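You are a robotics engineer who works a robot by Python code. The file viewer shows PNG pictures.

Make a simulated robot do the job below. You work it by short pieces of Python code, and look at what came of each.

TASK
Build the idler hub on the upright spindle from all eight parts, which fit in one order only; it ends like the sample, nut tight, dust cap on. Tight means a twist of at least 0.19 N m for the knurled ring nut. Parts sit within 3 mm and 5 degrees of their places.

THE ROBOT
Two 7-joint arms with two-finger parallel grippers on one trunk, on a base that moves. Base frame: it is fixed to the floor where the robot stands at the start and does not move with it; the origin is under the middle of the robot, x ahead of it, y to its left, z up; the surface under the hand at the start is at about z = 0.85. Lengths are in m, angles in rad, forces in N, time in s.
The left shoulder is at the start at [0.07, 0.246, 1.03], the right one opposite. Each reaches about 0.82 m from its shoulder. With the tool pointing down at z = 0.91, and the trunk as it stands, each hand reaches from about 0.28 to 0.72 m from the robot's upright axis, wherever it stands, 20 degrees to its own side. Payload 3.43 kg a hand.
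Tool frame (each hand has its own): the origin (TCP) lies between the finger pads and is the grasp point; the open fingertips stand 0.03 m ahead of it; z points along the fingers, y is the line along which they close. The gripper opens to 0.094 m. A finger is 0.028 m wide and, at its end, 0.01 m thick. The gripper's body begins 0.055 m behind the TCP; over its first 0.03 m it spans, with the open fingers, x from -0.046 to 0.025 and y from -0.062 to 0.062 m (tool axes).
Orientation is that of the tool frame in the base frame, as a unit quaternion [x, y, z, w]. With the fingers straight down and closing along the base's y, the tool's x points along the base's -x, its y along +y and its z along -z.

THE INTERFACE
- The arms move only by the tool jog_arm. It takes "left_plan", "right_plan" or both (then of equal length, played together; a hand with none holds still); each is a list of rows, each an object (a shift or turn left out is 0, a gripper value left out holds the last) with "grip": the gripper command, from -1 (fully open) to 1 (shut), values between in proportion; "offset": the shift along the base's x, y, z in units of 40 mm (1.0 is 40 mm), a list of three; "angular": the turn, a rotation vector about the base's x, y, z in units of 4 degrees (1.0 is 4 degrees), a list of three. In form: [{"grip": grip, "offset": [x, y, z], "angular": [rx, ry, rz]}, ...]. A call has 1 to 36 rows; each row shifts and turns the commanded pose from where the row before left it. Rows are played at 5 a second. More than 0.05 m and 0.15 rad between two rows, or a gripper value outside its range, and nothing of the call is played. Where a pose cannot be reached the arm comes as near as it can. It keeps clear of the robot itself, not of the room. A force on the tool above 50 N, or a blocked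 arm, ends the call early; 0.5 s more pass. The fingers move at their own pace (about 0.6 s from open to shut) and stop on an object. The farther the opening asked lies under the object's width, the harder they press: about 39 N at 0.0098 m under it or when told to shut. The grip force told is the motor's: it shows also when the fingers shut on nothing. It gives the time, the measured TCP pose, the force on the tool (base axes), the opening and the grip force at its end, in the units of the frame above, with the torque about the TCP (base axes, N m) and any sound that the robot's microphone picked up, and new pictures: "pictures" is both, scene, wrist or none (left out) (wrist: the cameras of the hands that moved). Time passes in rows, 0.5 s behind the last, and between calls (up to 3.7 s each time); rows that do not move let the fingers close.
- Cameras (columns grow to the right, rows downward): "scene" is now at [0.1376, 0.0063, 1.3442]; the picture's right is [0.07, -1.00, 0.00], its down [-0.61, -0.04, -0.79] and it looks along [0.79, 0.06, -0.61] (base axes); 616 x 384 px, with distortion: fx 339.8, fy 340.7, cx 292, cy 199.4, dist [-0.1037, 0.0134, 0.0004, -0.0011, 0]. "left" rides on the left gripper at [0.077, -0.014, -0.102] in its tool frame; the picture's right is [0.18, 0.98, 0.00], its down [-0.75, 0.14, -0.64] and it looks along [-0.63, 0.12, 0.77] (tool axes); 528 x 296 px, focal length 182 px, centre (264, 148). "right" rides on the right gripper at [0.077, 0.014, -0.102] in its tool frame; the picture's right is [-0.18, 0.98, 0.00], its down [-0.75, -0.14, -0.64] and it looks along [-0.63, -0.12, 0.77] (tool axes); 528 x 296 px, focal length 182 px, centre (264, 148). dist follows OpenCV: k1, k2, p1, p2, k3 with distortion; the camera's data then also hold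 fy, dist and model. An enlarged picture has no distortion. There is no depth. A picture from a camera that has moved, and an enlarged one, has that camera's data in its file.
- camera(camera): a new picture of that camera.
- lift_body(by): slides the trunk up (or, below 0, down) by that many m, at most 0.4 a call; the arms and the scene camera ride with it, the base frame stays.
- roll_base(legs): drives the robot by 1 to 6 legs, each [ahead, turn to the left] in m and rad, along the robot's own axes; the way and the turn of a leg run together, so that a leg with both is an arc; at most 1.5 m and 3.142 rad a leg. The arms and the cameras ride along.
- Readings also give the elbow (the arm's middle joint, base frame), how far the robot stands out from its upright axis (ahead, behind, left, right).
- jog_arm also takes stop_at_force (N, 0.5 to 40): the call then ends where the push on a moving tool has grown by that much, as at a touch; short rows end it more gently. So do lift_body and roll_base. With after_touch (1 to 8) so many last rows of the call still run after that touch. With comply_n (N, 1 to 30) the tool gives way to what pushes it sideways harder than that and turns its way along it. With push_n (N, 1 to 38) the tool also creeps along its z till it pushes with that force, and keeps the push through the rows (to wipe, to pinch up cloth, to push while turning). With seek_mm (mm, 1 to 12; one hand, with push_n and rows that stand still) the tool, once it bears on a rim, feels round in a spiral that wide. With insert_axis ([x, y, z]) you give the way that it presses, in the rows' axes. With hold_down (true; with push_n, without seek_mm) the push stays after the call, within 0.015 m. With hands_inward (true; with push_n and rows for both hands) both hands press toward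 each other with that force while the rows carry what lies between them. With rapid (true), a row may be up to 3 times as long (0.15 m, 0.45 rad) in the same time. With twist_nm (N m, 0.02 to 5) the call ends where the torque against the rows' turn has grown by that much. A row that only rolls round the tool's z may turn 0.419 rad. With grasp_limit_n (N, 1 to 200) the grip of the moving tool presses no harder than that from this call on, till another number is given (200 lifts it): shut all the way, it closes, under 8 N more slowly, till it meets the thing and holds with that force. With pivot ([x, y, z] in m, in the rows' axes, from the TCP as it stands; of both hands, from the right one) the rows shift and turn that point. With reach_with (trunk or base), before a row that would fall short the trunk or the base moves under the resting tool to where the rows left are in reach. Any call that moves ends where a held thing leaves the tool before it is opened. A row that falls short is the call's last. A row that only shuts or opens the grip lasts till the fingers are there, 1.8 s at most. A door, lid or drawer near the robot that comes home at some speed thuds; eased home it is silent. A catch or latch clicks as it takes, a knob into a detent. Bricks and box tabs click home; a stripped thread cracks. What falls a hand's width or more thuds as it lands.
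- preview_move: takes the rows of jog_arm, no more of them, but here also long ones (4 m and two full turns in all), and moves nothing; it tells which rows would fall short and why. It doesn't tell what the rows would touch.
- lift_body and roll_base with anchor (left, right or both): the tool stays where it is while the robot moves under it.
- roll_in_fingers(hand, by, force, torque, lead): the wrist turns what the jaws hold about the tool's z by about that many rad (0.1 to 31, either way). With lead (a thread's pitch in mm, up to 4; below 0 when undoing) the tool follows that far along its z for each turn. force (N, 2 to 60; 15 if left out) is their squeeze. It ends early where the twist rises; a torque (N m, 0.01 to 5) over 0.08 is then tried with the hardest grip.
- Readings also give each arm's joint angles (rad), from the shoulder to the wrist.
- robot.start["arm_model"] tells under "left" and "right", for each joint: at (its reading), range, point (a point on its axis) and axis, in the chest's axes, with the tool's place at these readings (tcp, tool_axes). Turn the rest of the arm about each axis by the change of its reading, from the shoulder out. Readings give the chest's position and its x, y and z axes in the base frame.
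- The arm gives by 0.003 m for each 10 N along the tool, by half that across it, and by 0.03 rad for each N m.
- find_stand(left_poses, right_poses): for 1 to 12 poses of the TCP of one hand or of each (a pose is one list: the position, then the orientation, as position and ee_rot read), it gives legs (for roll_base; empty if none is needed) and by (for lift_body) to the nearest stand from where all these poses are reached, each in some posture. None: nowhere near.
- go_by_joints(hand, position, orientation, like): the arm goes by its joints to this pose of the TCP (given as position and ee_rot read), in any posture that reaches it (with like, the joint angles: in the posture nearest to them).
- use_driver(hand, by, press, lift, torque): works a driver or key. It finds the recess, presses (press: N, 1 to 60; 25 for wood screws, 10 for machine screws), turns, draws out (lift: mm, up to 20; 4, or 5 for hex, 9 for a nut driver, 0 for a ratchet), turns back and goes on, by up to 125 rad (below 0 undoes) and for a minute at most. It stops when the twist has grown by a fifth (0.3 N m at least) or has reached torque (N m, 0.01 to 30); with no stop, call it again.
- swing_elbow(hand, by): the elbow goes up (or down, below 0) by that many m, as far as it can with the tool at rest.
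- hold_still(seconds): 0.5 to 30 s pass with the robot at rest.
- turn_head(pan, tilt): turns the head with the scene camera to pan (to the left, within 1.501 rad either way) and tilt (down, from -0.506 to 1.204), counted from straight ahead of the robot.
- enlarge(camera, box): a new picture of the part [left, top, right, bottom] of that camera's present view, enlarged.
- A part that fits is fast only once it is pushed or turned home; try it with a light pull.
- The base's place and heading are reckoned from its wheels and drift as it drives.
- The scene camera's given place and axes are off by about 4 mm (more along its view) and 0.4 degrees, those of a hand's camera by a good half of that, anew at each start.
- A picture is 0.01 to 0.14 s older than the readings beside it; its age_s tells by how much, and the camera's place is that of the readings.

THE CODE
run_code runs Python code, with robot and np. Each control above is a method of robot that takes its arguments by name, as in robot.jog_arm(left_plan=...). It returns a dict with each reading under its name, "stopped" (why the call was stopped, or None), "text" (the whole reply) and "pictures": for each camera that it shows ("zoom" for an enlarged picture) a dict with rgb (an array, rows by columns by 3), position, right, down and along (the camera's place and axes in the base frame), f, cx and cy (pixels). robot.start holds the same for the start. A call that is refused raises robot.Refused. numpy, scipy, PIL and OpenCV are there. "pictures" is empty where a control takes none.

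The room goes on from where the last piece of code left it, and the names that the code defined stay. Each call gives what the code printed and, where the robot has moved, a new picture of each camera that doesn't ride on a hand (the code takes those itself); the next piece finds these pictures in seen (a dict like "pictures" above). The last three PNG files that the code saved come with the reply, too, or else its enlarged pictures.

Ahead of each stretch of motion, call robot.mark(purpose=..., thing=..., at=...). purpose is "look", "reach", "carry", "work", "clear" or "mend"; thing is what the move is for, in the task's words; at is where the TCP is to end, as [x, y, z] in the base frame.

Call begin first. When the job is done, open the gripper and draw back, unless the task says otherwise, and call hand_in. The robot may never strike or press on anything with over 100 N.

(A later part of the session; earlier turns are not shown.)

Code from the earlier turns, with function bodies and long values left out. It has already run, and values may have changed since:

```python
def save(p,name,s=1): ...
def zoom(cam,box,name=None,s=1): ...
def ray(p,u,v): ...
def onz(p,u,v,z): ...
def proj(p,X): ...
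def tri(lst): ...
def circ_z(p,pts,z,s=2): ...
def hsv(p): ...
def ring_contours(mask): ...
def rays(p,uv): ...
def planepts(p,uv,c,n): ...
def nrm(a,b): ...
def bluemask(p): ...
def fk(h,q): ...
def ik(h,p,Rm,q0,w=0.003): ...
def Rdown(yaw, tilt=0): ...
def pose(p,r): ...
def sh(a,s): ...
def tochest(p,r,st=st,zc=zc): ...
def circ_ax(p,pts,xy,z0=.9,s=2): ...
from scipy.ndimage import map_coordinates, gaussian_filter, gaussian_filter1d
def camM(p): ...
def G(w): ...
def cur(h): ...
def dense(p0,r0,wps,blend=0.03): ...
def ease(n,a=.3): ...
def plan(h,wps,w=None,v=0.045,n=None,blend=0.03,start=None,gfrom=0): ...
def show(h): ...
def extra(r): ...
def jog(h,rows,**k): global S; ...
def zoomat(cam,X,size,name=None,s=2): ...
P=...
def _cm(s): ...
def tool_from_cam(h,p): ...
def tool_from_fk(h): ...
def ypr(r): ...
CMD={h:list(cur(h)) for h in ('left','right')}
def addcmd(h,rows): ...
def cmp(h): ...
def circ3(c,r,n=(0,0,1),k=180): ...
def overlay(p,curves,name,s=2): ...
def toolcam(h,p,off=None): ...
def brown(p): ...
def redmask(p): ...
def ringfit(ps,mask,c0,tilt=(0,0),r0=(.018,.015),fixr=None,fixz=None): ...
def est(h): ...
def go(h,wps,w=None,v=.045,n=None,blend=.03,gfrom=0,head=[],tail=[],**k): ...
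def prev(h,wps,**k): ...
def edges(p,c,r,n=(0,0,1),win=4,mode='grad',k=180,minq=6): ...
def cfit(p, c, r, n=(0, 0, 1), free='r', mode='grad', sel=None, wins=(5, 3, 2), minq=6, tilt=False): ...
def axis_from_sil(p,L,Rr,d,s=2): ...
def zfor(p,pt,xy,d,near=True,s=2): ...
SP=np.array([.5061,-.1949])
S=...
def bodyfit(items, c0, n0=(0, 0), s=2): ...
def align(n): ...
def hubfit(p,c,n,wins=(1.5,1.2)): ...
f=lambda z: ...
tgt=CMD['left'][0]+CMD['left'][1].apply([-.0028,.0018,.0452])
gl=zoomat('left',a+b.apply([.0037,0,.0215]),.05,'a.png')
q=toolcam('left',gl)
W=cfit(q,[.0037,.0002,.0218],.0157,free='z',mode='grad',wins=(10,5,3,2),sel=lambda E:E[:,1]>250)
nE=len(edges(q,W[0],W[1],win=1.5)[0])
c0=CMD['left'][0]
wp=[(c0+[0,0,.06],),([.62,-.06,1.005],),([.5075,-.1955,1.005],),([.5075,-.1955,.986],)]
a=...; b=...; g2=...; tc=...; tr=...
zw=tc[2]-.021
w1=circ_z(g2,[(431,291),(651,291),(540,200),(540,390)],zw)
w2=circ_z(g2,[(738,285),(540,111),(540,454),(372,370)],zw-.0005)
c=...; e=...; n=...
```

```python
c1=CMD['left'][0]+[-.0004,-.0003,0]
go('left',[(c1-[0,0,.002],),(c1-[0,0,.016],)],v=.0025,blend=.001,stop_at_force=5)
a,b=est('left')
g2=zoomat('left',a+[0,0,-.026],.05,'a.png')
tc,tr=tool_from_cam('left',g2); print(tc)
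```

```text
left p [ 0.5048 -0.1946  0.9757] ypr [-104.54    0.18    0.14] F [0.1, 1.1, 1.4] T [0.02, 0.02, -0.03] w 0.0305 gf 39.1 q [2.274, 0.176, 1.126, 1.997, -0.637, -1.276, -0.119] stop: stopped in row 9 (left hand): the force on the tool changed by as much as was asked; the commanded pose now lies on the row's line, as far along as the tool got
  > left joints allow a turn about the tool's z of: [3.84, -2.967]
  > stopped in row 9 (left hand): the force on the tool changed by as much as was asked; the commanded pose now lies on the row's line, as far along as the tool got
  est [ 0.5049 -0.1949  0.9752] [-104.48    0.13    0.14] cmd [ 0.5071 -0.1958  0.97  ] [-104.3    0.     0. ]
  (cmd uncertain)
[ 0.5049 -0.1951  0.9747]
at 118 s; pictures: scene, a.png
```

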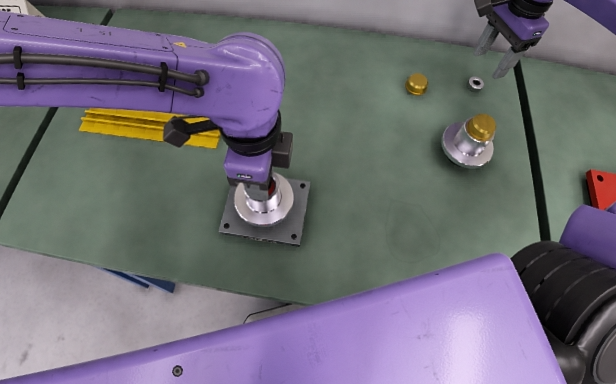

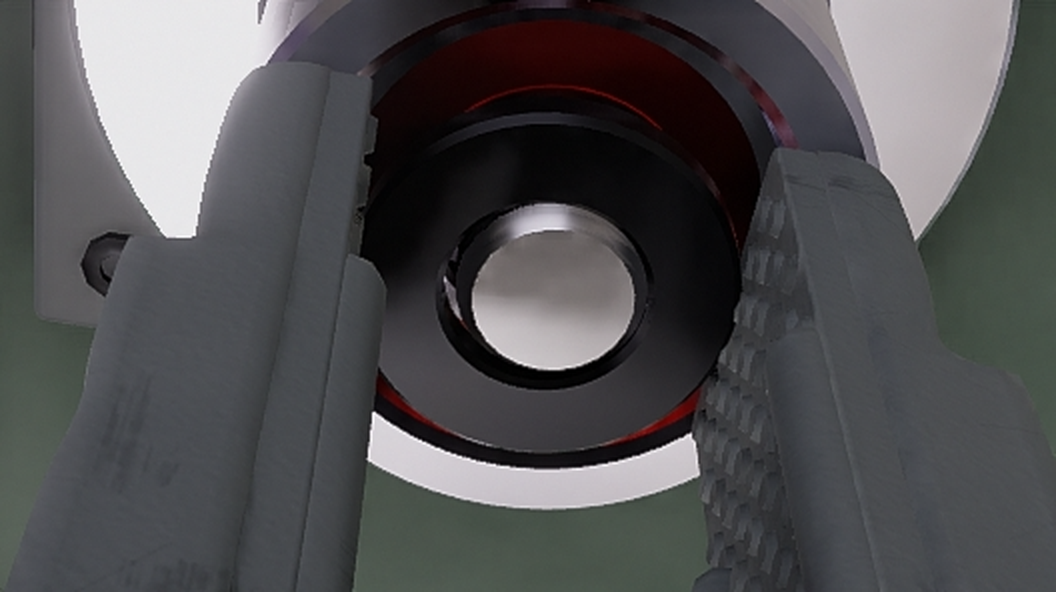

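```python
robot.mark(purpose='clear',thing='washer',at=[.505,-.195,.976])
jog('left',[{'grip':G(.042)}])
a,b=est('left'); print(a)
g2=zoomat('left',a+[0,0,-.028],.05,'a.png')
```

```text
left p [ 0.5048 -0.1949  0.9757] ypr [-104.54    0.18    0.14] F [0.2, 0.0, 0.5] T [-0.04, 0.01, 0.0] w 0.0416 gf 0.0 q [2.274, 0.176, 1.126, 1.997, -0.637, -1.276, -0.119] stop: None
  > left_mean force: [-0.14, 0.18, 0.89]
  > right_mean force: [0.08, -0.08, -0.21]
  > left joints allow a turn about the tool's z of: [3.84, -2.967]
[ 0.5049 -0.1951  0.9753]
at 119 s; pictures: scene, a.png
```

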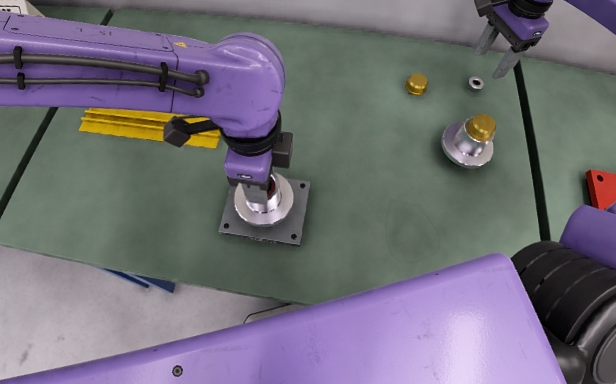

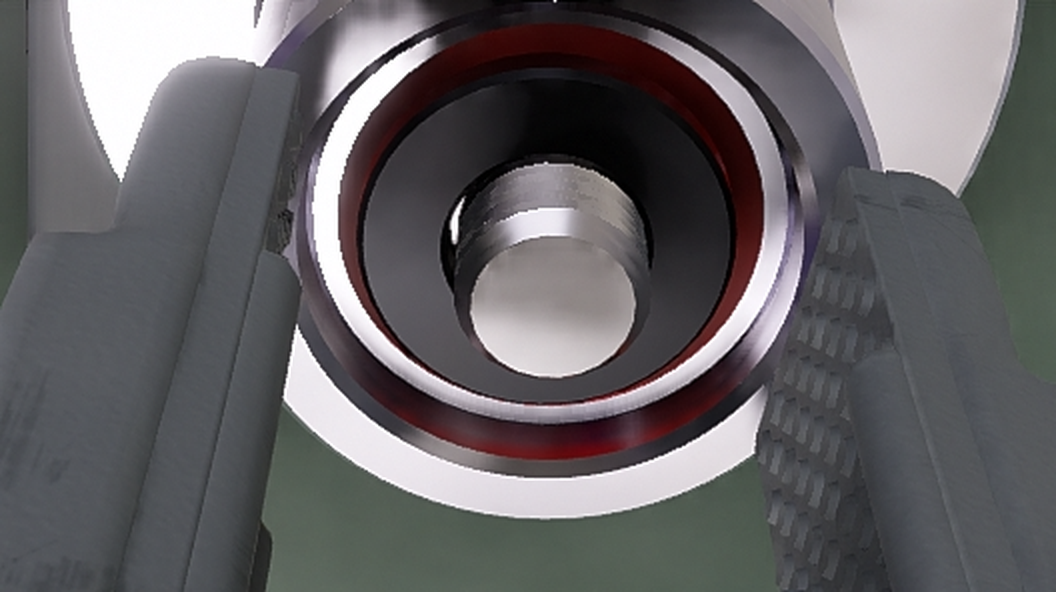

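```python
c=circ_z(g2,[(470,307),(636,307),(553,236),(553,378)],.955); T=cfit(g2,[*c[:2],.955],.0066,free='z',wins=(1.5,1.2))
print(bodyfit([(g2,[(358,235),(737,235),(547,68),(547,403)],.016,-.0005),(g2,[(441,240),(654,240),(547,153)],.0089,0)],[.506,-.192,.946]))
g=zoomat('right',P['nut'],.06); q=toolcam('right',g); tc,tr=tool_from_cam('right',g); print(tc)
for z in (.078,.080,.082):
    c=circ_z(q,[(316,325),(622,325),(469,177),(469,472)],z); A=cfit(q,[*c[:2],z],c[2],wins=(3,1.5))
    c2=circ_z(q,[(381,327),(557,327),(469,243),(469,414)],z); c3=circ_z(q,[(305,322),(633,322),(478,157)],z+.001)
    print(c2,c3,'bottom',tc[2]-zfor(q,(478,120),A[0][:2],2*c3[2]),'inner bottom',tc[2]-zfor(q,(470,352),A[0][:2],.0162,near=False),'top',tc[2]-z)
save(g,'a.png',2)
```

```text
c [ 0.5068 -0.1916  0.9547] d 13.20 n [0. 0. 1.] inl 177 / 178 rms 0.21
(array([ 0.5064, -0.1915,  0.9455]), array([-0.0039, -0.0111,  0.9999]), np.float64(0.1977151900164685))
[ 0.7538 -0.6711  0.9458]
   c [ 0.0032 -0.0006  0.078 ] d 31.45 n [0. 0. 1.] inl 173 / 173 rms 0.19
[ 0.0036 -0.0006  0.0089] [ 0.0038 -0.0006  0.0166] bottom 0.8535476756661553 inner bottom 0.8530476756661554 top 0.8678476756661554
   c [ 0.0024 -0.0008  0.08  ] d 31.80 n [0. 0. 1.] inl 173 / 173 rms 0.19
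[ 0.0028 -0.0008  0.009 ] [ 0.003  -0.0008  0.0168] bottom 0.8513476756661553 inner bottom 0.8511476756661553 top 0.8658476756661554
   c [ 0.0016 -0.001   0.082 ] d 32.15 n [0. 0. 1.] inl 173 / 173 rms 0.19
[ 0.002  -0.001   0.0091] [ 0.0022 -0.0009  0.017 ] bottom 0.8492476756661553 inner bottom 0.8491476756661553 top 0.8638476756661554
at 119 s; pictures: a.png
```

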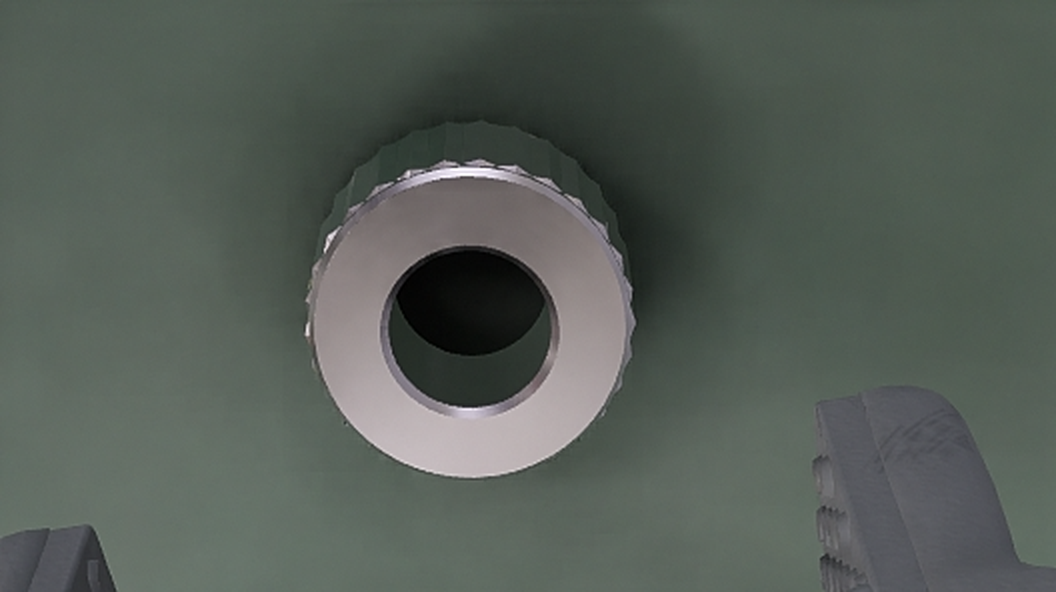

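```python
CMD['left'][0][2]=.9753
tgt=CMD['right'][0]+CMD['right'][1].apply([.0017,-.0005,.061])
lp=plan('left',[(CMD['left'][0]+[0,0,.06],),([.58,.14,1.08],Rdown(-70))],start=tuple(CMD['left']),blend=.02)
rp=plan('right',[(tgt+[0,0,.03],),(tgt,)],start=tuple(CMD['right']),n=len(lp),blend=.012)
t=robot.preview_move(left_plan=lp,right_plan=rp)['text']; print(t)
if t.startswith('every'):
    robot.mark(purpose='reach',thing='knurled ring nut (the left hand draws back)',at=list(map(float,tgt)))
    r=robot.jog_arm(left_plan=lp,right_plan=rp); S=dict(r); show('left'); show('right'); extra(r); addcmd('left',lp); addcmd('right',rp)
    a,b=est('right'); print(a,ypr(b))
    g=zoomat('right',a+[0,0,-.02],.05,'a.png'); q=toolcam('right',g)
    A=cfit(q,[.0003,-.0004,.02],.016,free='z',mode='down',wins=(10,5,2,1.5),sel=lambda E:E[:,1]>230)
```

```text
every row is in reach
left p [0.5781 0.1407 1.0807] ypr [-70.21   0.     0.  ] F [0.1, 0.7, 0.2] T [0.0, -0.01, -0.01] w 0.0416 gf 0.0 q [2.588, 0.949, 0.738, 1.847, -0.475, -1.824, -0.171] stop: None
right p [ 0.7557 -0.6691  0.8849] ypr [-74.89   0.36  -0.28] F [-0.3, 0.7, 0.6] T [0.0, 0.02, -0.01] w 0.0555 gf 0.2 q [2.114, 1.164, 0.641, 1.302, 1.482, 1.464, -2.11] stop: None
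  > left joints allow a turn about the tool's z of: [3.665, -4.363]
  > right joints allow a turn about the tool's z of: [5.061, -0.873]
[ 0.7547 -0.6691  0.8841] [-74.92   0.3   -0.24]
   c [ 0.0004 -0.0015  0.0203] d 32.00 n [0. 0. 1.] inl 115 / 115 rms 0.23
at 122 s; pictures: scene, a.png
```

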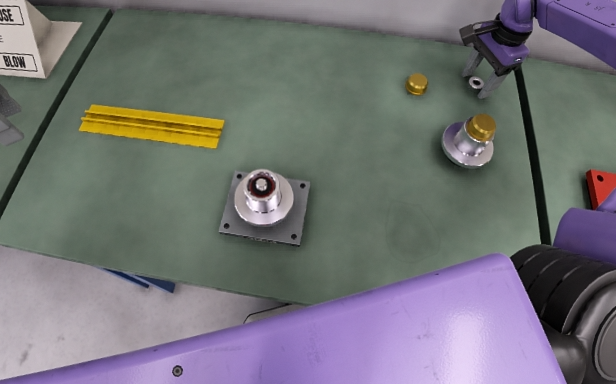

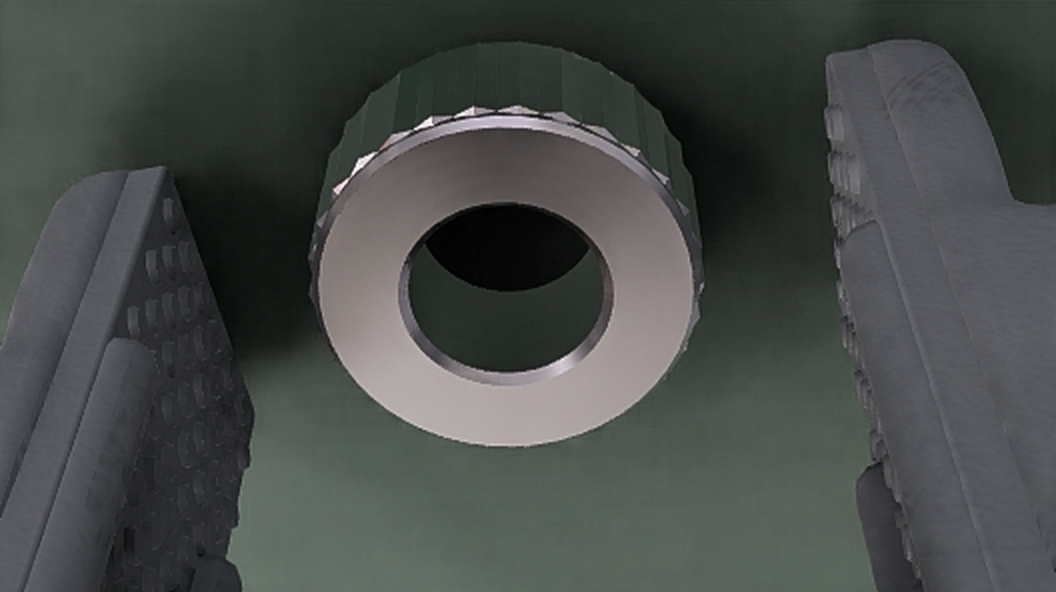

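```python
jog('right',[{'grip':1}])
c0=CMD['right'][0]
wp=[(c0+[0,0,.11],),([.72,-.48,1.03],Rdown(-50)),([.5058,-.1953,1.02],Rdown(5)),([.5058,-.1953,.995],)]
if .029<S['right_width']<.036 and prev('right',wp):
    robot.mark(purpose='carry',thing='knurled ring nut',at=[*map(float,SP),.988])
    go('right',wp,blend=.02,v=.04)
    a,b=est('right')
    g2=zoomat('right',a+[0,0,-.035],.075,'a.png')
    tc,tr=tool_from_cam('right',g2); print(tc)
    N=cfit(g2,tc+tr.apply([.0004,-.0004,.0203]),.016,free='z',mode='grad',wins=(3,2,1.5),tilt=True); print(tr.inv().apply(N[0]-tc))
    zz=zoomat('scene',[.51,-.19,.95],.07,'c.png')
    pl=cmp('left'); save(pl,'b.png',2)
```

```text
right p [ 0.7561 -0.6691  0.8847] ypr [-74.89   0.36  -0.28] F [0.0, 0.2, 2.1] T [0.04, 0.02, -0.02] w 0.0321 gf 39.1 q [2.11, 1.161, 0.642, 1.297, 1.485, 1.464, -2.114] stop: None
  > left_mean force: [0.21, 0.05, -0.12]
  > right_mean force: [-0.11, 0.19, 0.31]
  > right joints allow a turn about the tool's z of: [5.061, -0.873]
19 every row is in reach
right p [ 0.5075 -0.1948  0.9961] ypr [ 5.16  0.24 -0.33] F [-0.5, 0.6, -2.0] T [0.02, 0.0, -0.05] w 0.0321 gf 38.9 q [2.225, 0.443, 1.183, 2.138, 1.635, 1.45, -1.995] stop: None
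  > right joints allow a turn about the tool's z of: [5.061, -0.873]
  est [ 0.5066 -0.1951  0.9952] [ 5.16  0.19 -0.29] cmd [ 0.5058 -0.1953  0.995 ] [5. 0. 0.]
[ 0.506  -0.1951  0.9947]
   c [ 0.5058 -0.196   0.9747] d 32.00 n [0.0009 0.0013 1.    ] inl 147 / 151 rms 0.23
[ 0.0001 -0.0008  0.02  ]
   left read [0.5779 0.1407 1.0806] [-70.21   0.     0.  ]
   left cam [0.578  0.1415 1.0795] [-70.25  -0.12   0.05]
   left fk [0.5778 0.1425 1.0799] [-70.12  -0.03   0.06]
   left cmd [0.58 0.14 1.08] [-70.   0.   0.]
at 128 s; pictures: scene, a.png, c.png, b.png
```

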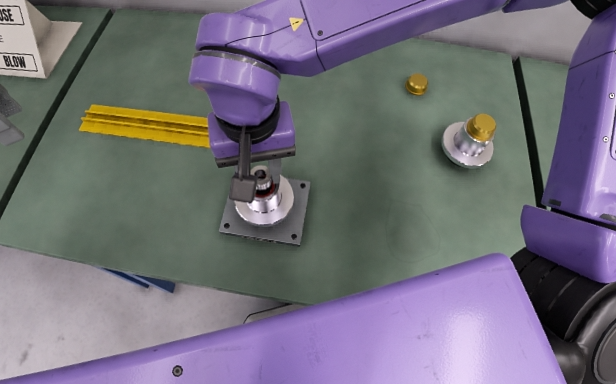

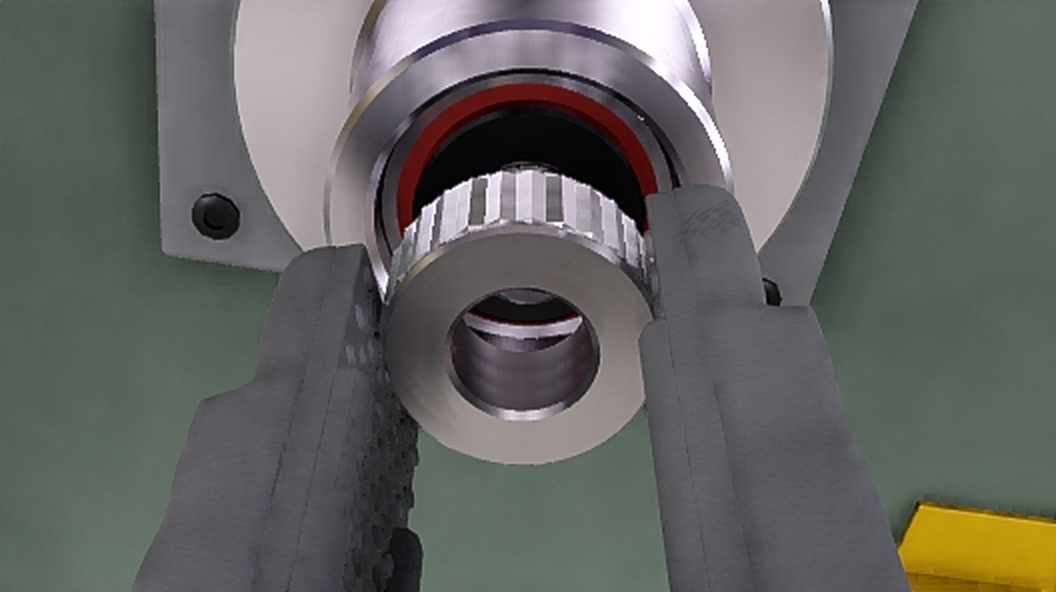

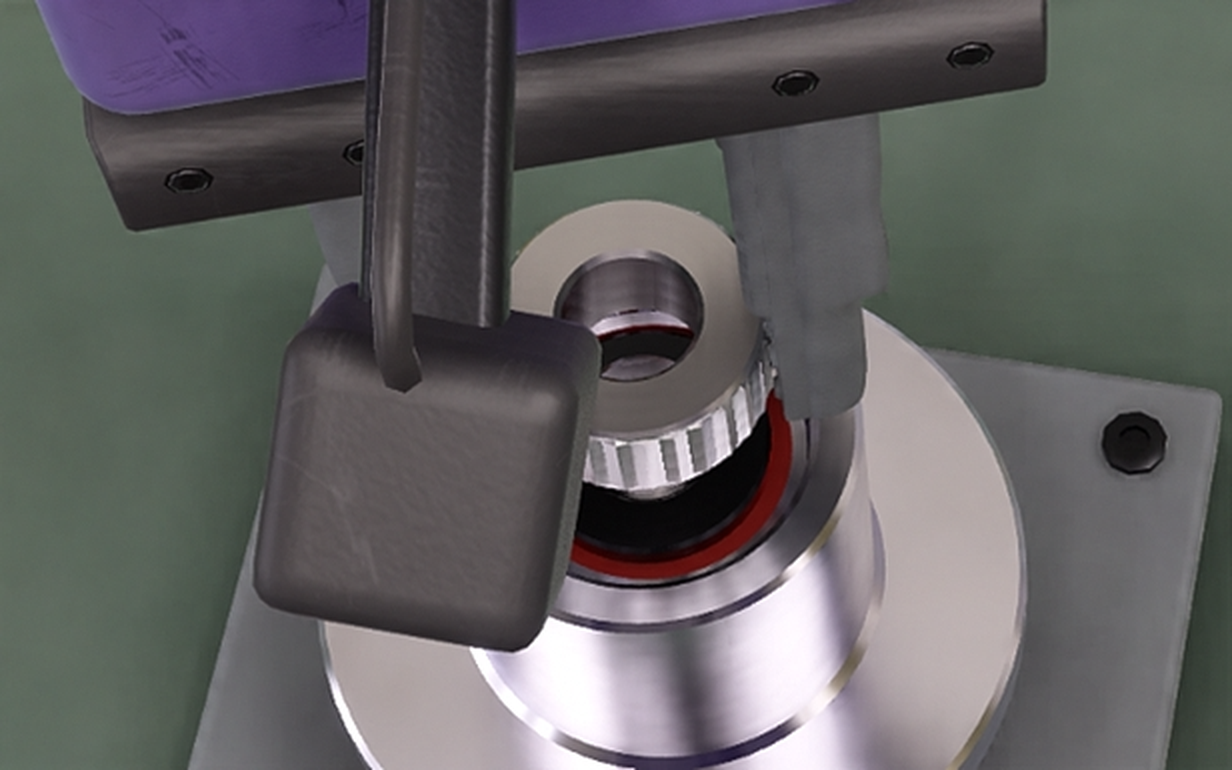

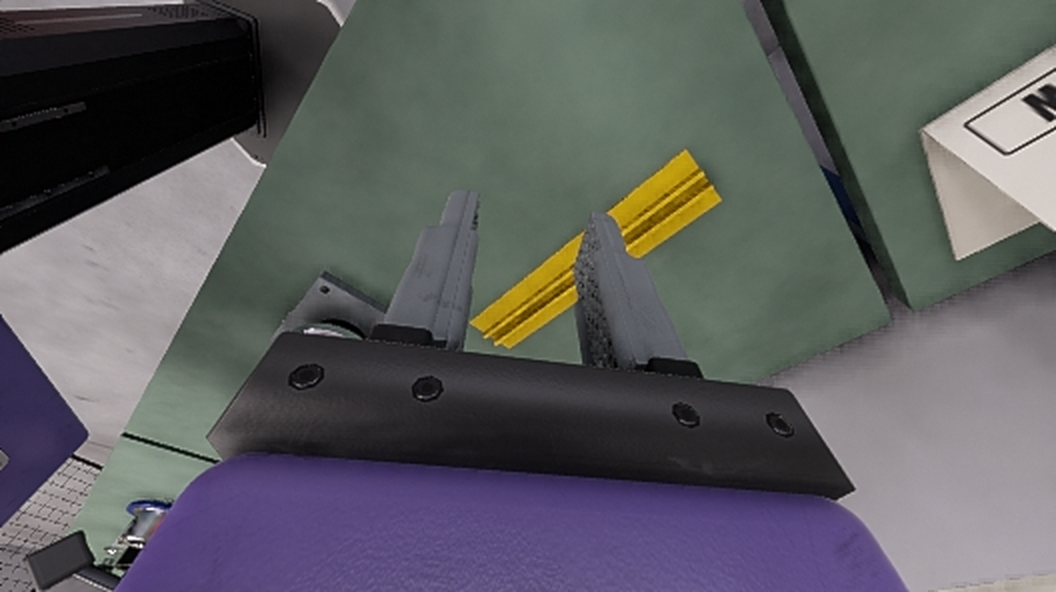

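```python
c=circ_z(g2,[(397,210),(528,83),(657,190),(440,120),(620,120)],.9405); print(c)
B=cfit(g2,[*c[:2],.9405],.0183,free='z',wins=(2,1.5),sel=lambda E:(E[:,1]<190)|((E[:,0]<410)&(E[:,1]<235)))
Ni=cfit(g2,N[0],.009,wins=(2,1.5))
print('scene',circ_z(zz,[(556,315),(704,315),(630,249),(630,381)],.9747)); 
Ns=cfit(zz,[*circ_z(zz,[(556,315),(704,315),(630,249),(630,381)],.9747)[:2],.9747],.016,wins=(3,1.5),sel=lambda E:(E[:,1]<290)&(E[:,0]<730)|((E[:,1]>340)&(E[:,0]>600)))
Bs=cfit(zz,[.5058,-.1925,.9405],.0183,wins=(3,1.5),sel=lambda E:(E[:,1]>420)&(E[:,0]>590))
```

```text
[ 0.5044 -0.1953  0.018 ]
   c [ 0.505  -0.1954  0.939 ] d 36.60 n [0. 0. 1.] inl 90 / 90 rms 0.13
   c [ 0.5058 -0.196   0.9747] d 18.40 n [0. 0. 1.] inl 166 / 172 rms 0.17
scene [ 0.5075 -0.1928  0.009 ]
   c [ 0.5076 -0.1927  0.9747] d 31.95 n [0. 0. 1.] inl 99 / 104 rms 0.20
   c [ 0.506  -0.1918  0.9405] d 37.87 n [0. 0. 1.] inl 54 / 63 rms 0.25
at 128 s; pictures: none, as the robot has not moved
```

```python
c1=CMD['right'][0]+[-.001,.0007,0]
go('right',[(c1-[0,0,.002],),(c1-[0,0,.017],)],v=.0025,blend=.001,stop_at_force=6)
a,b=est('right')
g2=zoomat('right',a+[0,0,-.03],.07,'a.png')
tc,tr=tool_from_cam('right',g2); print(tc)
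N=cfit(g2,tc+tr.apply([.0001,-.0008,.02]),.016,free='z',mode='grad',wins=(3,2,1.5),tilt=True); print(tr.inv().apply(N[0]-tc))
B=cfit(g2,[.505,-.1954,.939],.0183,free='z',wins=(5,2,1.5),mode='up',sel=lambda E:(E[:,1]<190))
zz=zoomat('scene',[.51,-.19,.95],.07,'c.png')
```

```text
right p [ 0.5063 -0.1954  0.9855] ypr [ 5.04  0.24 -0.33] F [0.1, -0.5, 0.5] T [0.0, 0.02, 0.0] w 0.0321 gf 38.8 q [2.206, 0.435, 1.169, 2.143, 1.618, 1.428, -1.972] stop: stopped in row 8 (right hand): the force on the tool changed by as much as was asked; the commanded pose now lies on the row's line, as far along as the tool got
  > right joints allow a turn about the tool's z of: [5.585, -1.047]
  > stopped in row 8 (right hand): the force on the tool changed by as much as was asked; the commanded pose now lies on the row's line, as far along as the tool got
  est [ 0.5067 -0.1949  0.9845] [ 5.06  0.21 -0.32] cmd [ 0.5048 -0.1946  0.978 ] [5. 0. 0.]
  (cmd uncertain)
[ 0.5069 -0.1944  0.9842]
   c [ 0.5069 -0.1953  0.964 ] d 32.00 n [0.0003 0.0001 1.    ] inl 145 / 149 rms 0.26
[ 0.0001 -0.0008  0.0201]
   c [ 0.5033 -0.1964  0.9426] d 36.60 n [0. 0. 1.] inl 42 / 59 rms 0.37
at 131 s; pictures: scene, a.png, c.png
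```

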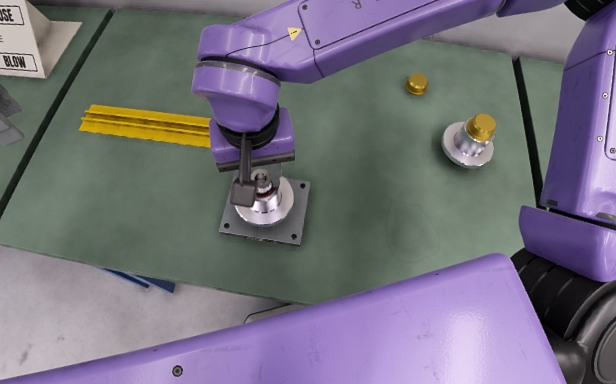

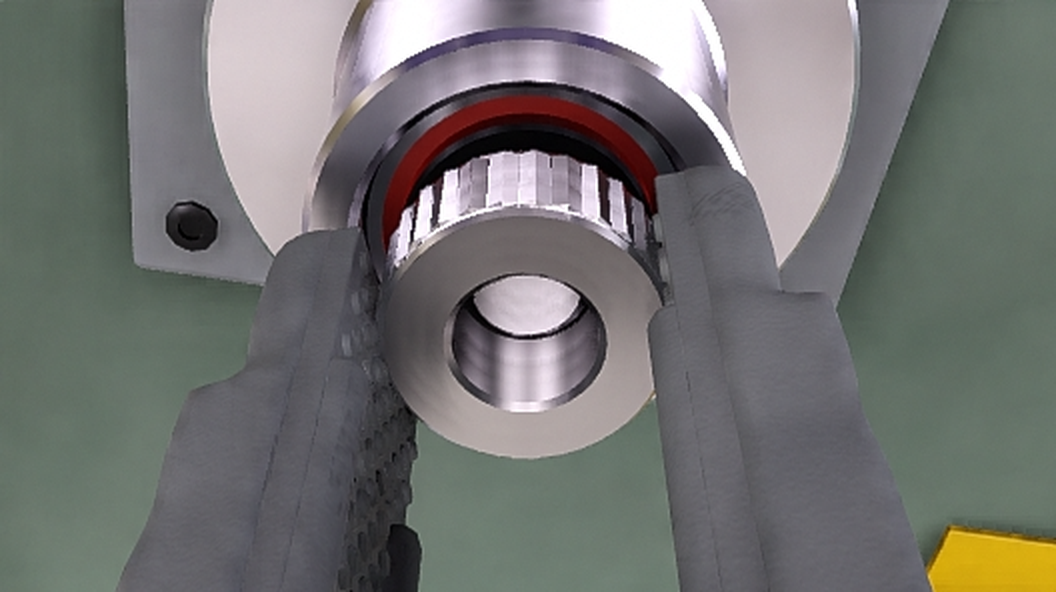

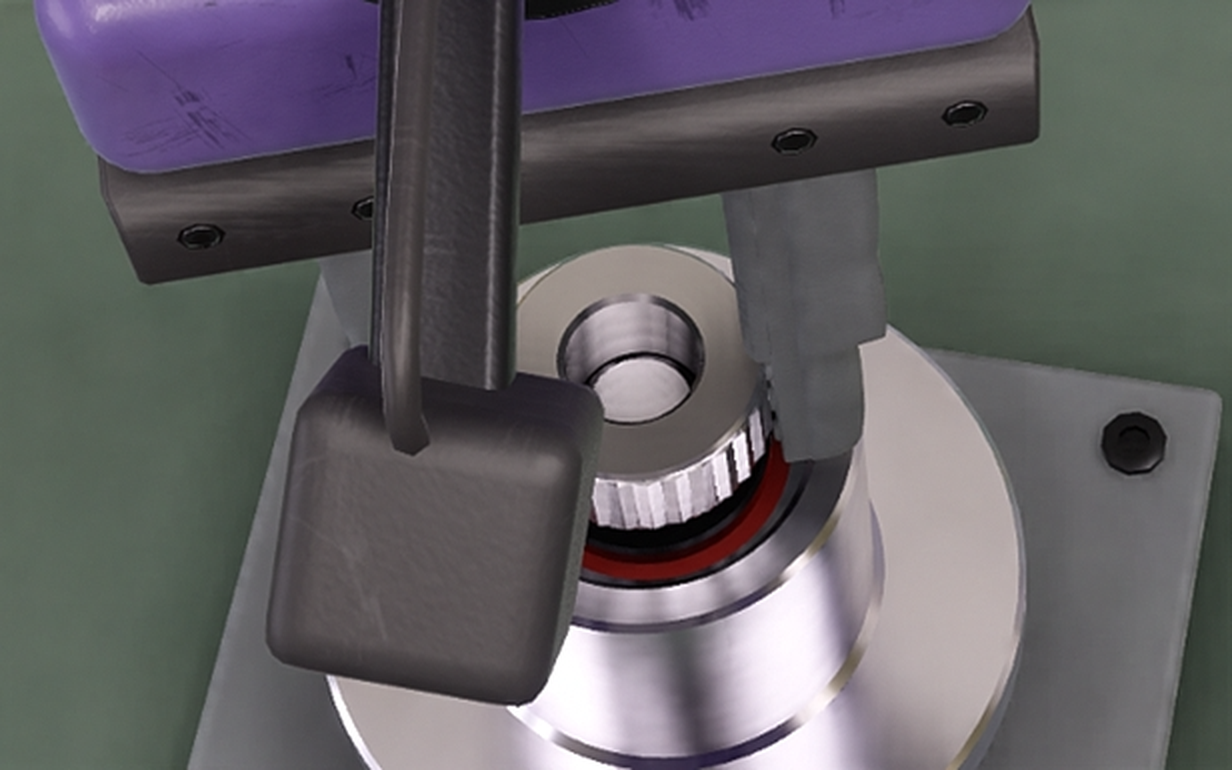

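```python
CMD['right'][0][2]=.9845
def turnrows(tot,mx=.36):
    n=int(np.ceil(abs(tot)/mx))+2; d=np.diff(ease(n,min(.5,2/n)))*tot
    return [{'angular':[0,0,float(-x/np.radians(4))]} for x in d]
rows=turnrows(4.7)
t=robot.preview_move(right_plan=rows)['text']; print(len(rows),t)
def nutstate(name='a.png'):
    a,b=est('right'); print('est',a,ypr(b))
    g=zoomat('right',a+[0,0,-.028],.06,name); tc,tr=tool_from_cam('right',g)
    N=cfit(g,tc+tr.apply([.0001,-.0008,.02]),.016,free='z',mode='grad',wins=(3,2,1.5),tilt=True); print('in tool',tr.inv().apply(N[0]-tc))
    return g,N
if t.startswith('every'):
    robot.mark(purpose='work',thing='knurled ring nut',at=[.506,-.195,.979])
    r=jog('right',rows,push_n=5,twist_nm=.3)
    g2,N=nutstate()
```

```text
16 every row is in reach
right p [ 0.5057 -0.1946  0.9843] ypr [95.91  0.18 -0.32] F [-1.1, 1.5, 5.4] T [0.0, 0.08, 0.03] w 0.0321 gf 39.2 q [2.238, 0.421, 1.143, 2.15, 1.644, 1.388, 2.737] stop: None
  > right joints allow a turn about the tool's z of: [0.175, -5.76]
est [ 0.5052 -0.1943  0.9835] [95.96  0.18 -0.34]
   c [ 0.5051 -0.1942  0.9634] d 32.00 n [0.0102 0.006  0.9999] inl 138 / 146 rms 0.21
in tool [ 0.0003 -0.0007  0.0198]
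at 134 s; pictures: scene, a.png
```

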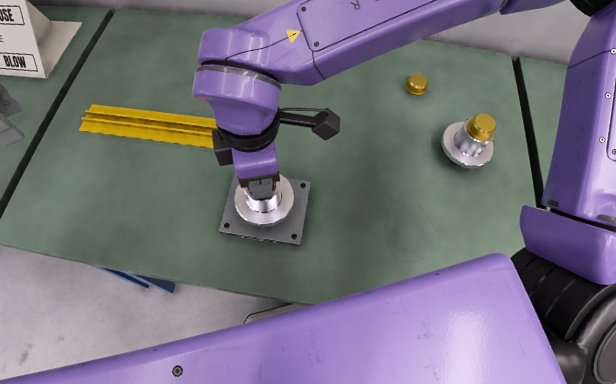

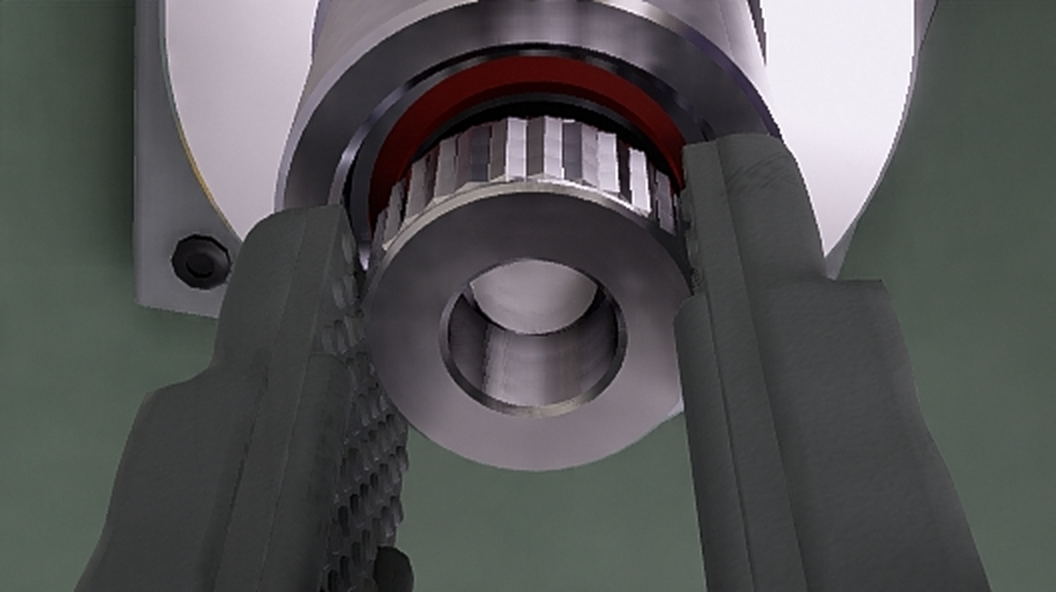

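```python
def depth(g,N):
    # the spindle's flat top, seen through the nut: its far edge gives its depth under the nut's top
    best=[]
    d=N[0][:2]-g['position'][:2]; d/=np.linalg.norm(d); a0=np.arctan2(d[1],d[0]); ang=a0+np.linspace(-.7,.7,30)
    im=g['rgb'].astype(float).mean(2); zs=np.arange(.003,.014,.0001)
    for z in zs:
        uv=proj(g,N[0]+np.stack([.0066*np.cos(ang),.0066*np.sin(ang),-z*np.ones(30)],1)); best.append(map_coordinates(im,[uv[:,1]-.5,uv[:,0]-.5],order=1).mean())
    gr=gaussian_filter1d(np.array(best),2,order=1); return round(float(zs[gr.argmax()])*1e3,1)
print('spindle top under nut top, mm',depth(g2,N))
def stroke(tot=5.1,lift=.0015,tw=.3):
    back=turnrows(-tot,.40); back[0]['offset']=[0,0,lift/.04]
    if abs(back[0]['angular'][2])*np.radians(4)>.15: raise ValueError
    jog('right',[{'grip':G(.042)}]+back); print('est',est('right')[0])
    r=jog('right',[{'grip':1}])
    if not .029<S['right_width']<.036: return r
    r=jog('right',turnrows(tot),push_n=4,twist_nm=tw); return r
r=stroke()
g2,N=nutstate(); print('depth',depth(g2,N))
```

```text
spindle top under nut top, mm 11.8
right p [ 0.5065 -0.1953  0.9836] ypr [27.54  0.25 -0.06] F [0.5, 0.4, 0.0] T [0.01, 0.02, 0.03] w 0.0417 gf 0.0 q [2.173, 0.445, 1.192, 2.147, 1.581, 1.449, -2.36] stop: None
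  > right joints allow a turn about the tool's z of: [5.411, -0.524]
est [ 0.506  -0.1948  0.9831]
right p [ 0.5066 -0.1955  0.9836] ypr [27.54  0.25 -0.06] F [-0.8, 0.0, 0.5] T [0.01, 0.02, 0.0] w 0.0319 gf 39.5 q [2.173, 0.445, 1.192, 2.147, 1.581, 1.45, -2.36] stop: None
  > left_mean force: [0.22, 0.2, 0.0]
  > right_mean force: [0.02, -0.39, 0.1]
  > right joints allow a turn about the tool's z of: [5.411, -0.524]
right p [ 0.506  -0.1957  0.9815] ypr [95.68  0.25 -0.07] F [-2.0, -0.1, 5.5] T [-0.01, 0.03, 0.05] w 0.0319 gf 39.4 q [2.136, 0.456, 1.22, 2.149, 1.536, 1.48, 2.745] stop: None
  > right joints allow a turn about the tool's z of: [0.175, -5.76]
est [ 0.5054 -0.1951  0.981 ] [95.67  0.16 -0.1 ]
   c [ 0.5052 -0.1969  0.9636] d 32.00 n [ 0.0161 -0.0154  0.9998] inl 126 / 146 rms 0.30
in tool [ 0.0015 -0.0003  0.0171]
depth 9.8
at 143 s; pictures: scene, a.png
```

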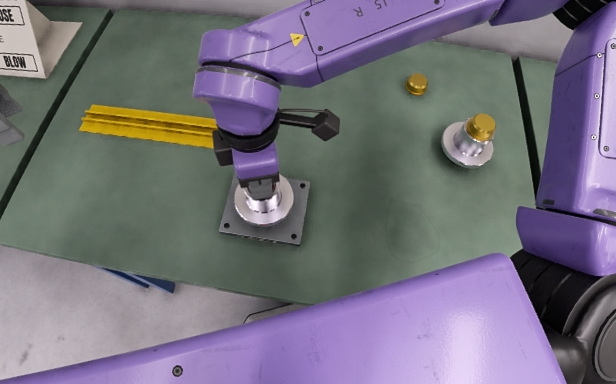

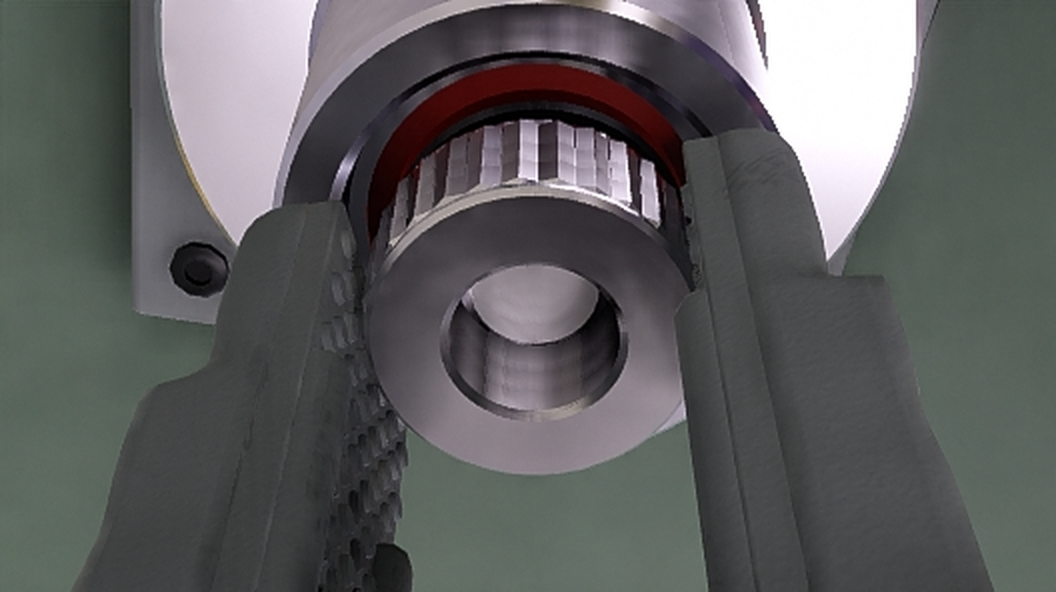

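```python
for i in range(2):
    r=stroke(lift=.002)
    g2,N=nutstate('ab'[i]+'.png'); print('depth',depth(g2,N))
    if r['stopped'] or abs(S['right_torque'][2])>.12: break
```

```text
right p [ 0.5071 -0.1959  0.9824] ypr [27.88 -0.08 -0.14] F [0.1, -0.3, -0.3] T [0.03, 0.0, -0.01] w 0.0424 gf 0.0 q [2.149, 0.454, 1.21, 2.15, 1.548, 1.471, -2.356] stop: None
  > right joints allow a turn about the tool's z of: [5.411, -0.524]
est [ 0.5067 -0.1951  0.9816]
right p [ 0.5069 -0.1956  0.9825] ypr [27.88  0.06 -0.22] F [-0.9, 0.5, 0.7] T [-0.02, 0.0, -0.01] w 0.0318 gf 39.6 q [2.149, 0.454, 1.211, 2.149, 1.55, 1.471, -2.358] stop: None
  > left_mean force: [-0.11, -0.05, 0.02]
  > right_mean force: [-0.63, -0.04, -0.15]
  > right joints allow a turn about the tool's z of: [5.236, -0.524]
right p [ 0.5054 -0.1954  0.9798] ypr [95.91  0.09 -0.24] F [-2.5, 0.4, 2.2] T [0.04, 0.05, 0.07] w 0.0318 gf 38.8 q [2.054, 0.48, 1.285, 2.15, 1.449, 1.557, 2.738] stop: None
  > right joints allow a turn about the tool's z of: [0.175, -5.76]
est [ 0.5056 -0.1943  0.9804] [95.88  0.06 -0.21]
   c [ 0.5059 -0.1936  0.9619] d 32.00 n [0.0111 0.0054 0.9999] inl 142 / 153 rms 0.25
in tool [-0.     -0.0007  0.019 ]
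depth 9.4
right p [ 0.5058 -0.1954  0.9793] ypr [27.77  0.11 -0.44] F [-0.2, 0.5, 0.8] T [-0.01, 0.0, -0.02] w 0.042 gf 0.0 q [2.131, 0.454, 1.22, 2.147, 1.532, 1.484, -2.354] stop: None
  > right joints allow a turn about the tool's z of: [5.411, -0.524]
est [ 0.5057 -0.1947  0.9793]
right p [ 0.506  -0.1937  0.9797] ypr [27.77  0.11 -0.44] F [-0.5, 0.2, -0.2] T [0.01, 0.0, 0.03] w 0.0317 gf 38.9 q [2.131, 0.454, 1.218, 2.149, 1.532, 1.484, -2.354] stop: None
  > left_mean force: [0.13, 0.37, 0.09]
  > right_mean force: [0.07, 0.37, 0.4]
  > right joints allow a turn about the tool's z of: [5.411, -0.524]
right p [ 0.5056 -0.1953  0.979 ] ypr [95.51  0.17 -0.15] F [-2.1, -0.3, 3.0] T [0.02, 0.06, 0.04] w 0.0317 gf 38.8 q [2.009, 0.489, 1.318, 2.152, 1.401, 1.595, 2.74] stop: None
  > right joints allow a turn about the tool's z of: [1.047, -5.76]
est [ 0.5052 -0.1948  0.9791] [95.6   0.1  -0.23]
   c [ 0.5055 -0.1941  0.959 ] d 32.00 n [-0.008  -0.0833  0.9965] inl 104 / 134 rms 0.39
in tool [-0.0007 -0.0011  0.0206]
depth 7.2
at 161 s; pictures: scene, a.png, b.png
```

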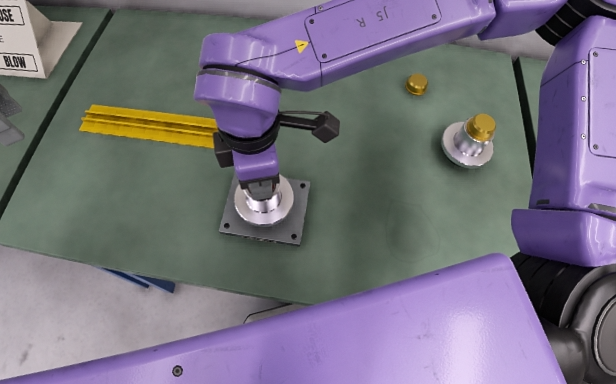

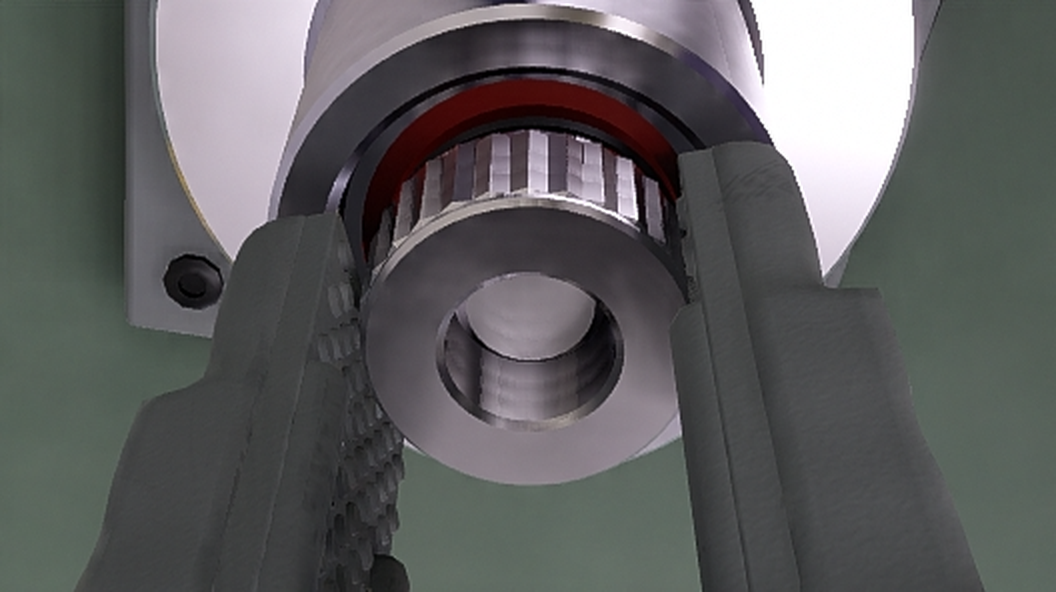

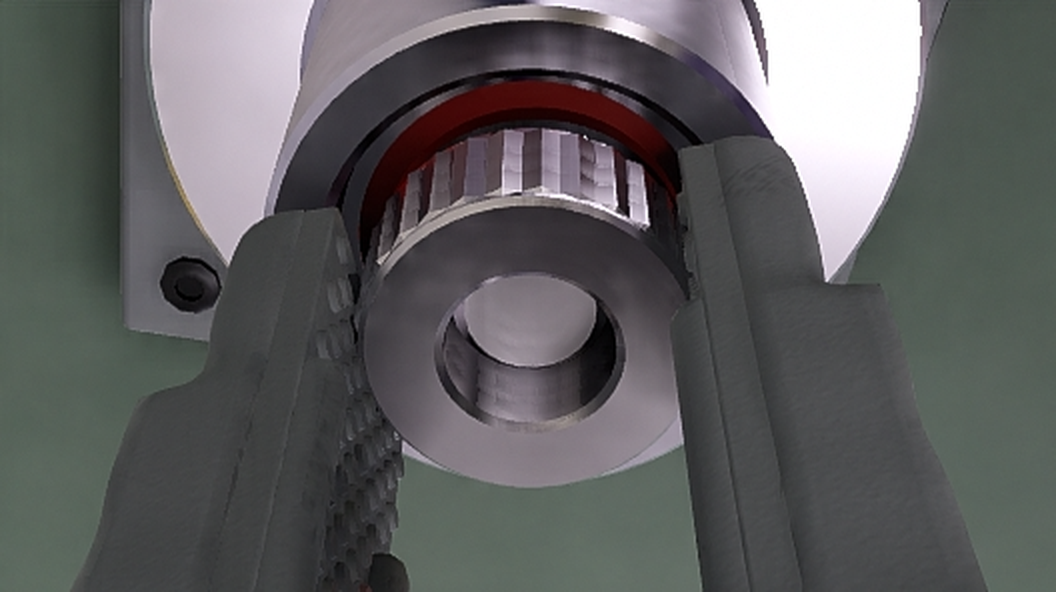

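```python
def stroke(tot=5.1,lift=.0015,tw=.3,mx=.22):
    back=turnrows(-tot,.40); back[0]['offset']=[0,0,lift/.04]
    jog('right',[{'grip':G(.042)}]+back+[{'grip':1}]); print('est',est('right')[0])
    if not .029<S['right_width']<.036: return S
    return jog('right',turnrows(tot,mx),push_n=3,twist_nm=tw)
r=stroke(lift=.003)
g2,N=nutstate('a.png'); print('depth',depth(g2,N))
```

```text
right p [ 0.5069 -0.1951  0.9809] ypr [28.13  0.31 -0.28] F [-0.1, 0.1, 0.3] T [-0.01, -0.01, 0.02] w 0.0319 gf 38.9 q [2.121, 0.457, 1.227, 2.143, 1.525, 1.492, -2.365] stop: None
  > right joints allow a turn about the tool's z of: [5.411, -0.524]
est [ 0.5065 -0.1942  0.9801]
right p [ 0.5065 -0.1953  0.979 ] ypr [99.08  0.17 -0.15] F [-0.9, 0.4, 0.4] T [0.02, 0.02, -0.37] w 0.0319 gf 38.9 q [1.986, 0.49, 1.339, 2.152, 1.377, 1.621, 2.677] stop: stopped in row 26 (right hand): the torque grew by the amount asked; the commanded pose is now the measured one
  > right joints allow a turn about the tool's z of: [0.349, -5.585]
  > stopped in row 26 (right hand): the torque grew by the amount asked; the commanded pose is now the measured one
est [ 0.5051 -0.1945  0.9789] [99.16  0.17 -0.2 ]
   c [ 0.5053 -0.1942  0.9589] d 32.00 n [ 0.0102 -0.0225  0.9997] inl 123 / 154 rms 0.33
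in tool [-0.0003 -0.0008  0.0202]
depth 7.1
at 172 s; pictures: scene, a.png
```

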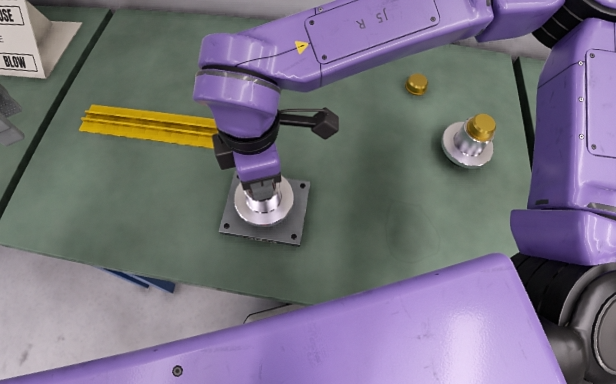

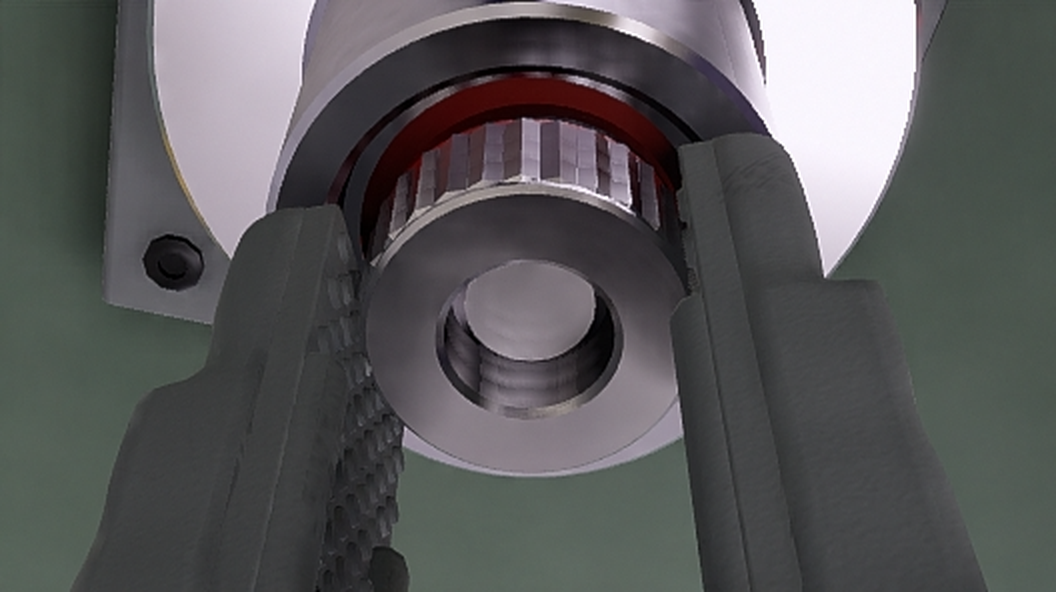

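```python
r=jog('right',[{'angular':[0,0,-.006/np.radians(4)]}]*4+[{}])
g2,N=nutstate('a.png'); print('depth',depth(g2,N))
```

```text
right p [ 0.5066 -0.1952  0.979 ] ypr [99.17  0.34 -0.14] F [0.4, -0.8, 0.9] T [0.0, 0.02, 0.19] w 0.0319 gf 38.8 q [1.988, 0.49, 1.337, 2.152, 1.379, 1.621, 2.674] stop: None
  > right joints allow a turn about the tool's z of: [0.349, -5.585]
est [ 0.5051 -0.1946  0.9789] [99.27  0.27 -0.18]
   c [ 0.5053 -0.1943  0.959 ] d 32.00 n [ 0.0094 -0.0138  0.9999] inl 127 / 149 rms 0.33
in tool [-0.0002 -0.0007  0.0201]
depth 7.1
at 173 s; pictures: scene, a.png
```

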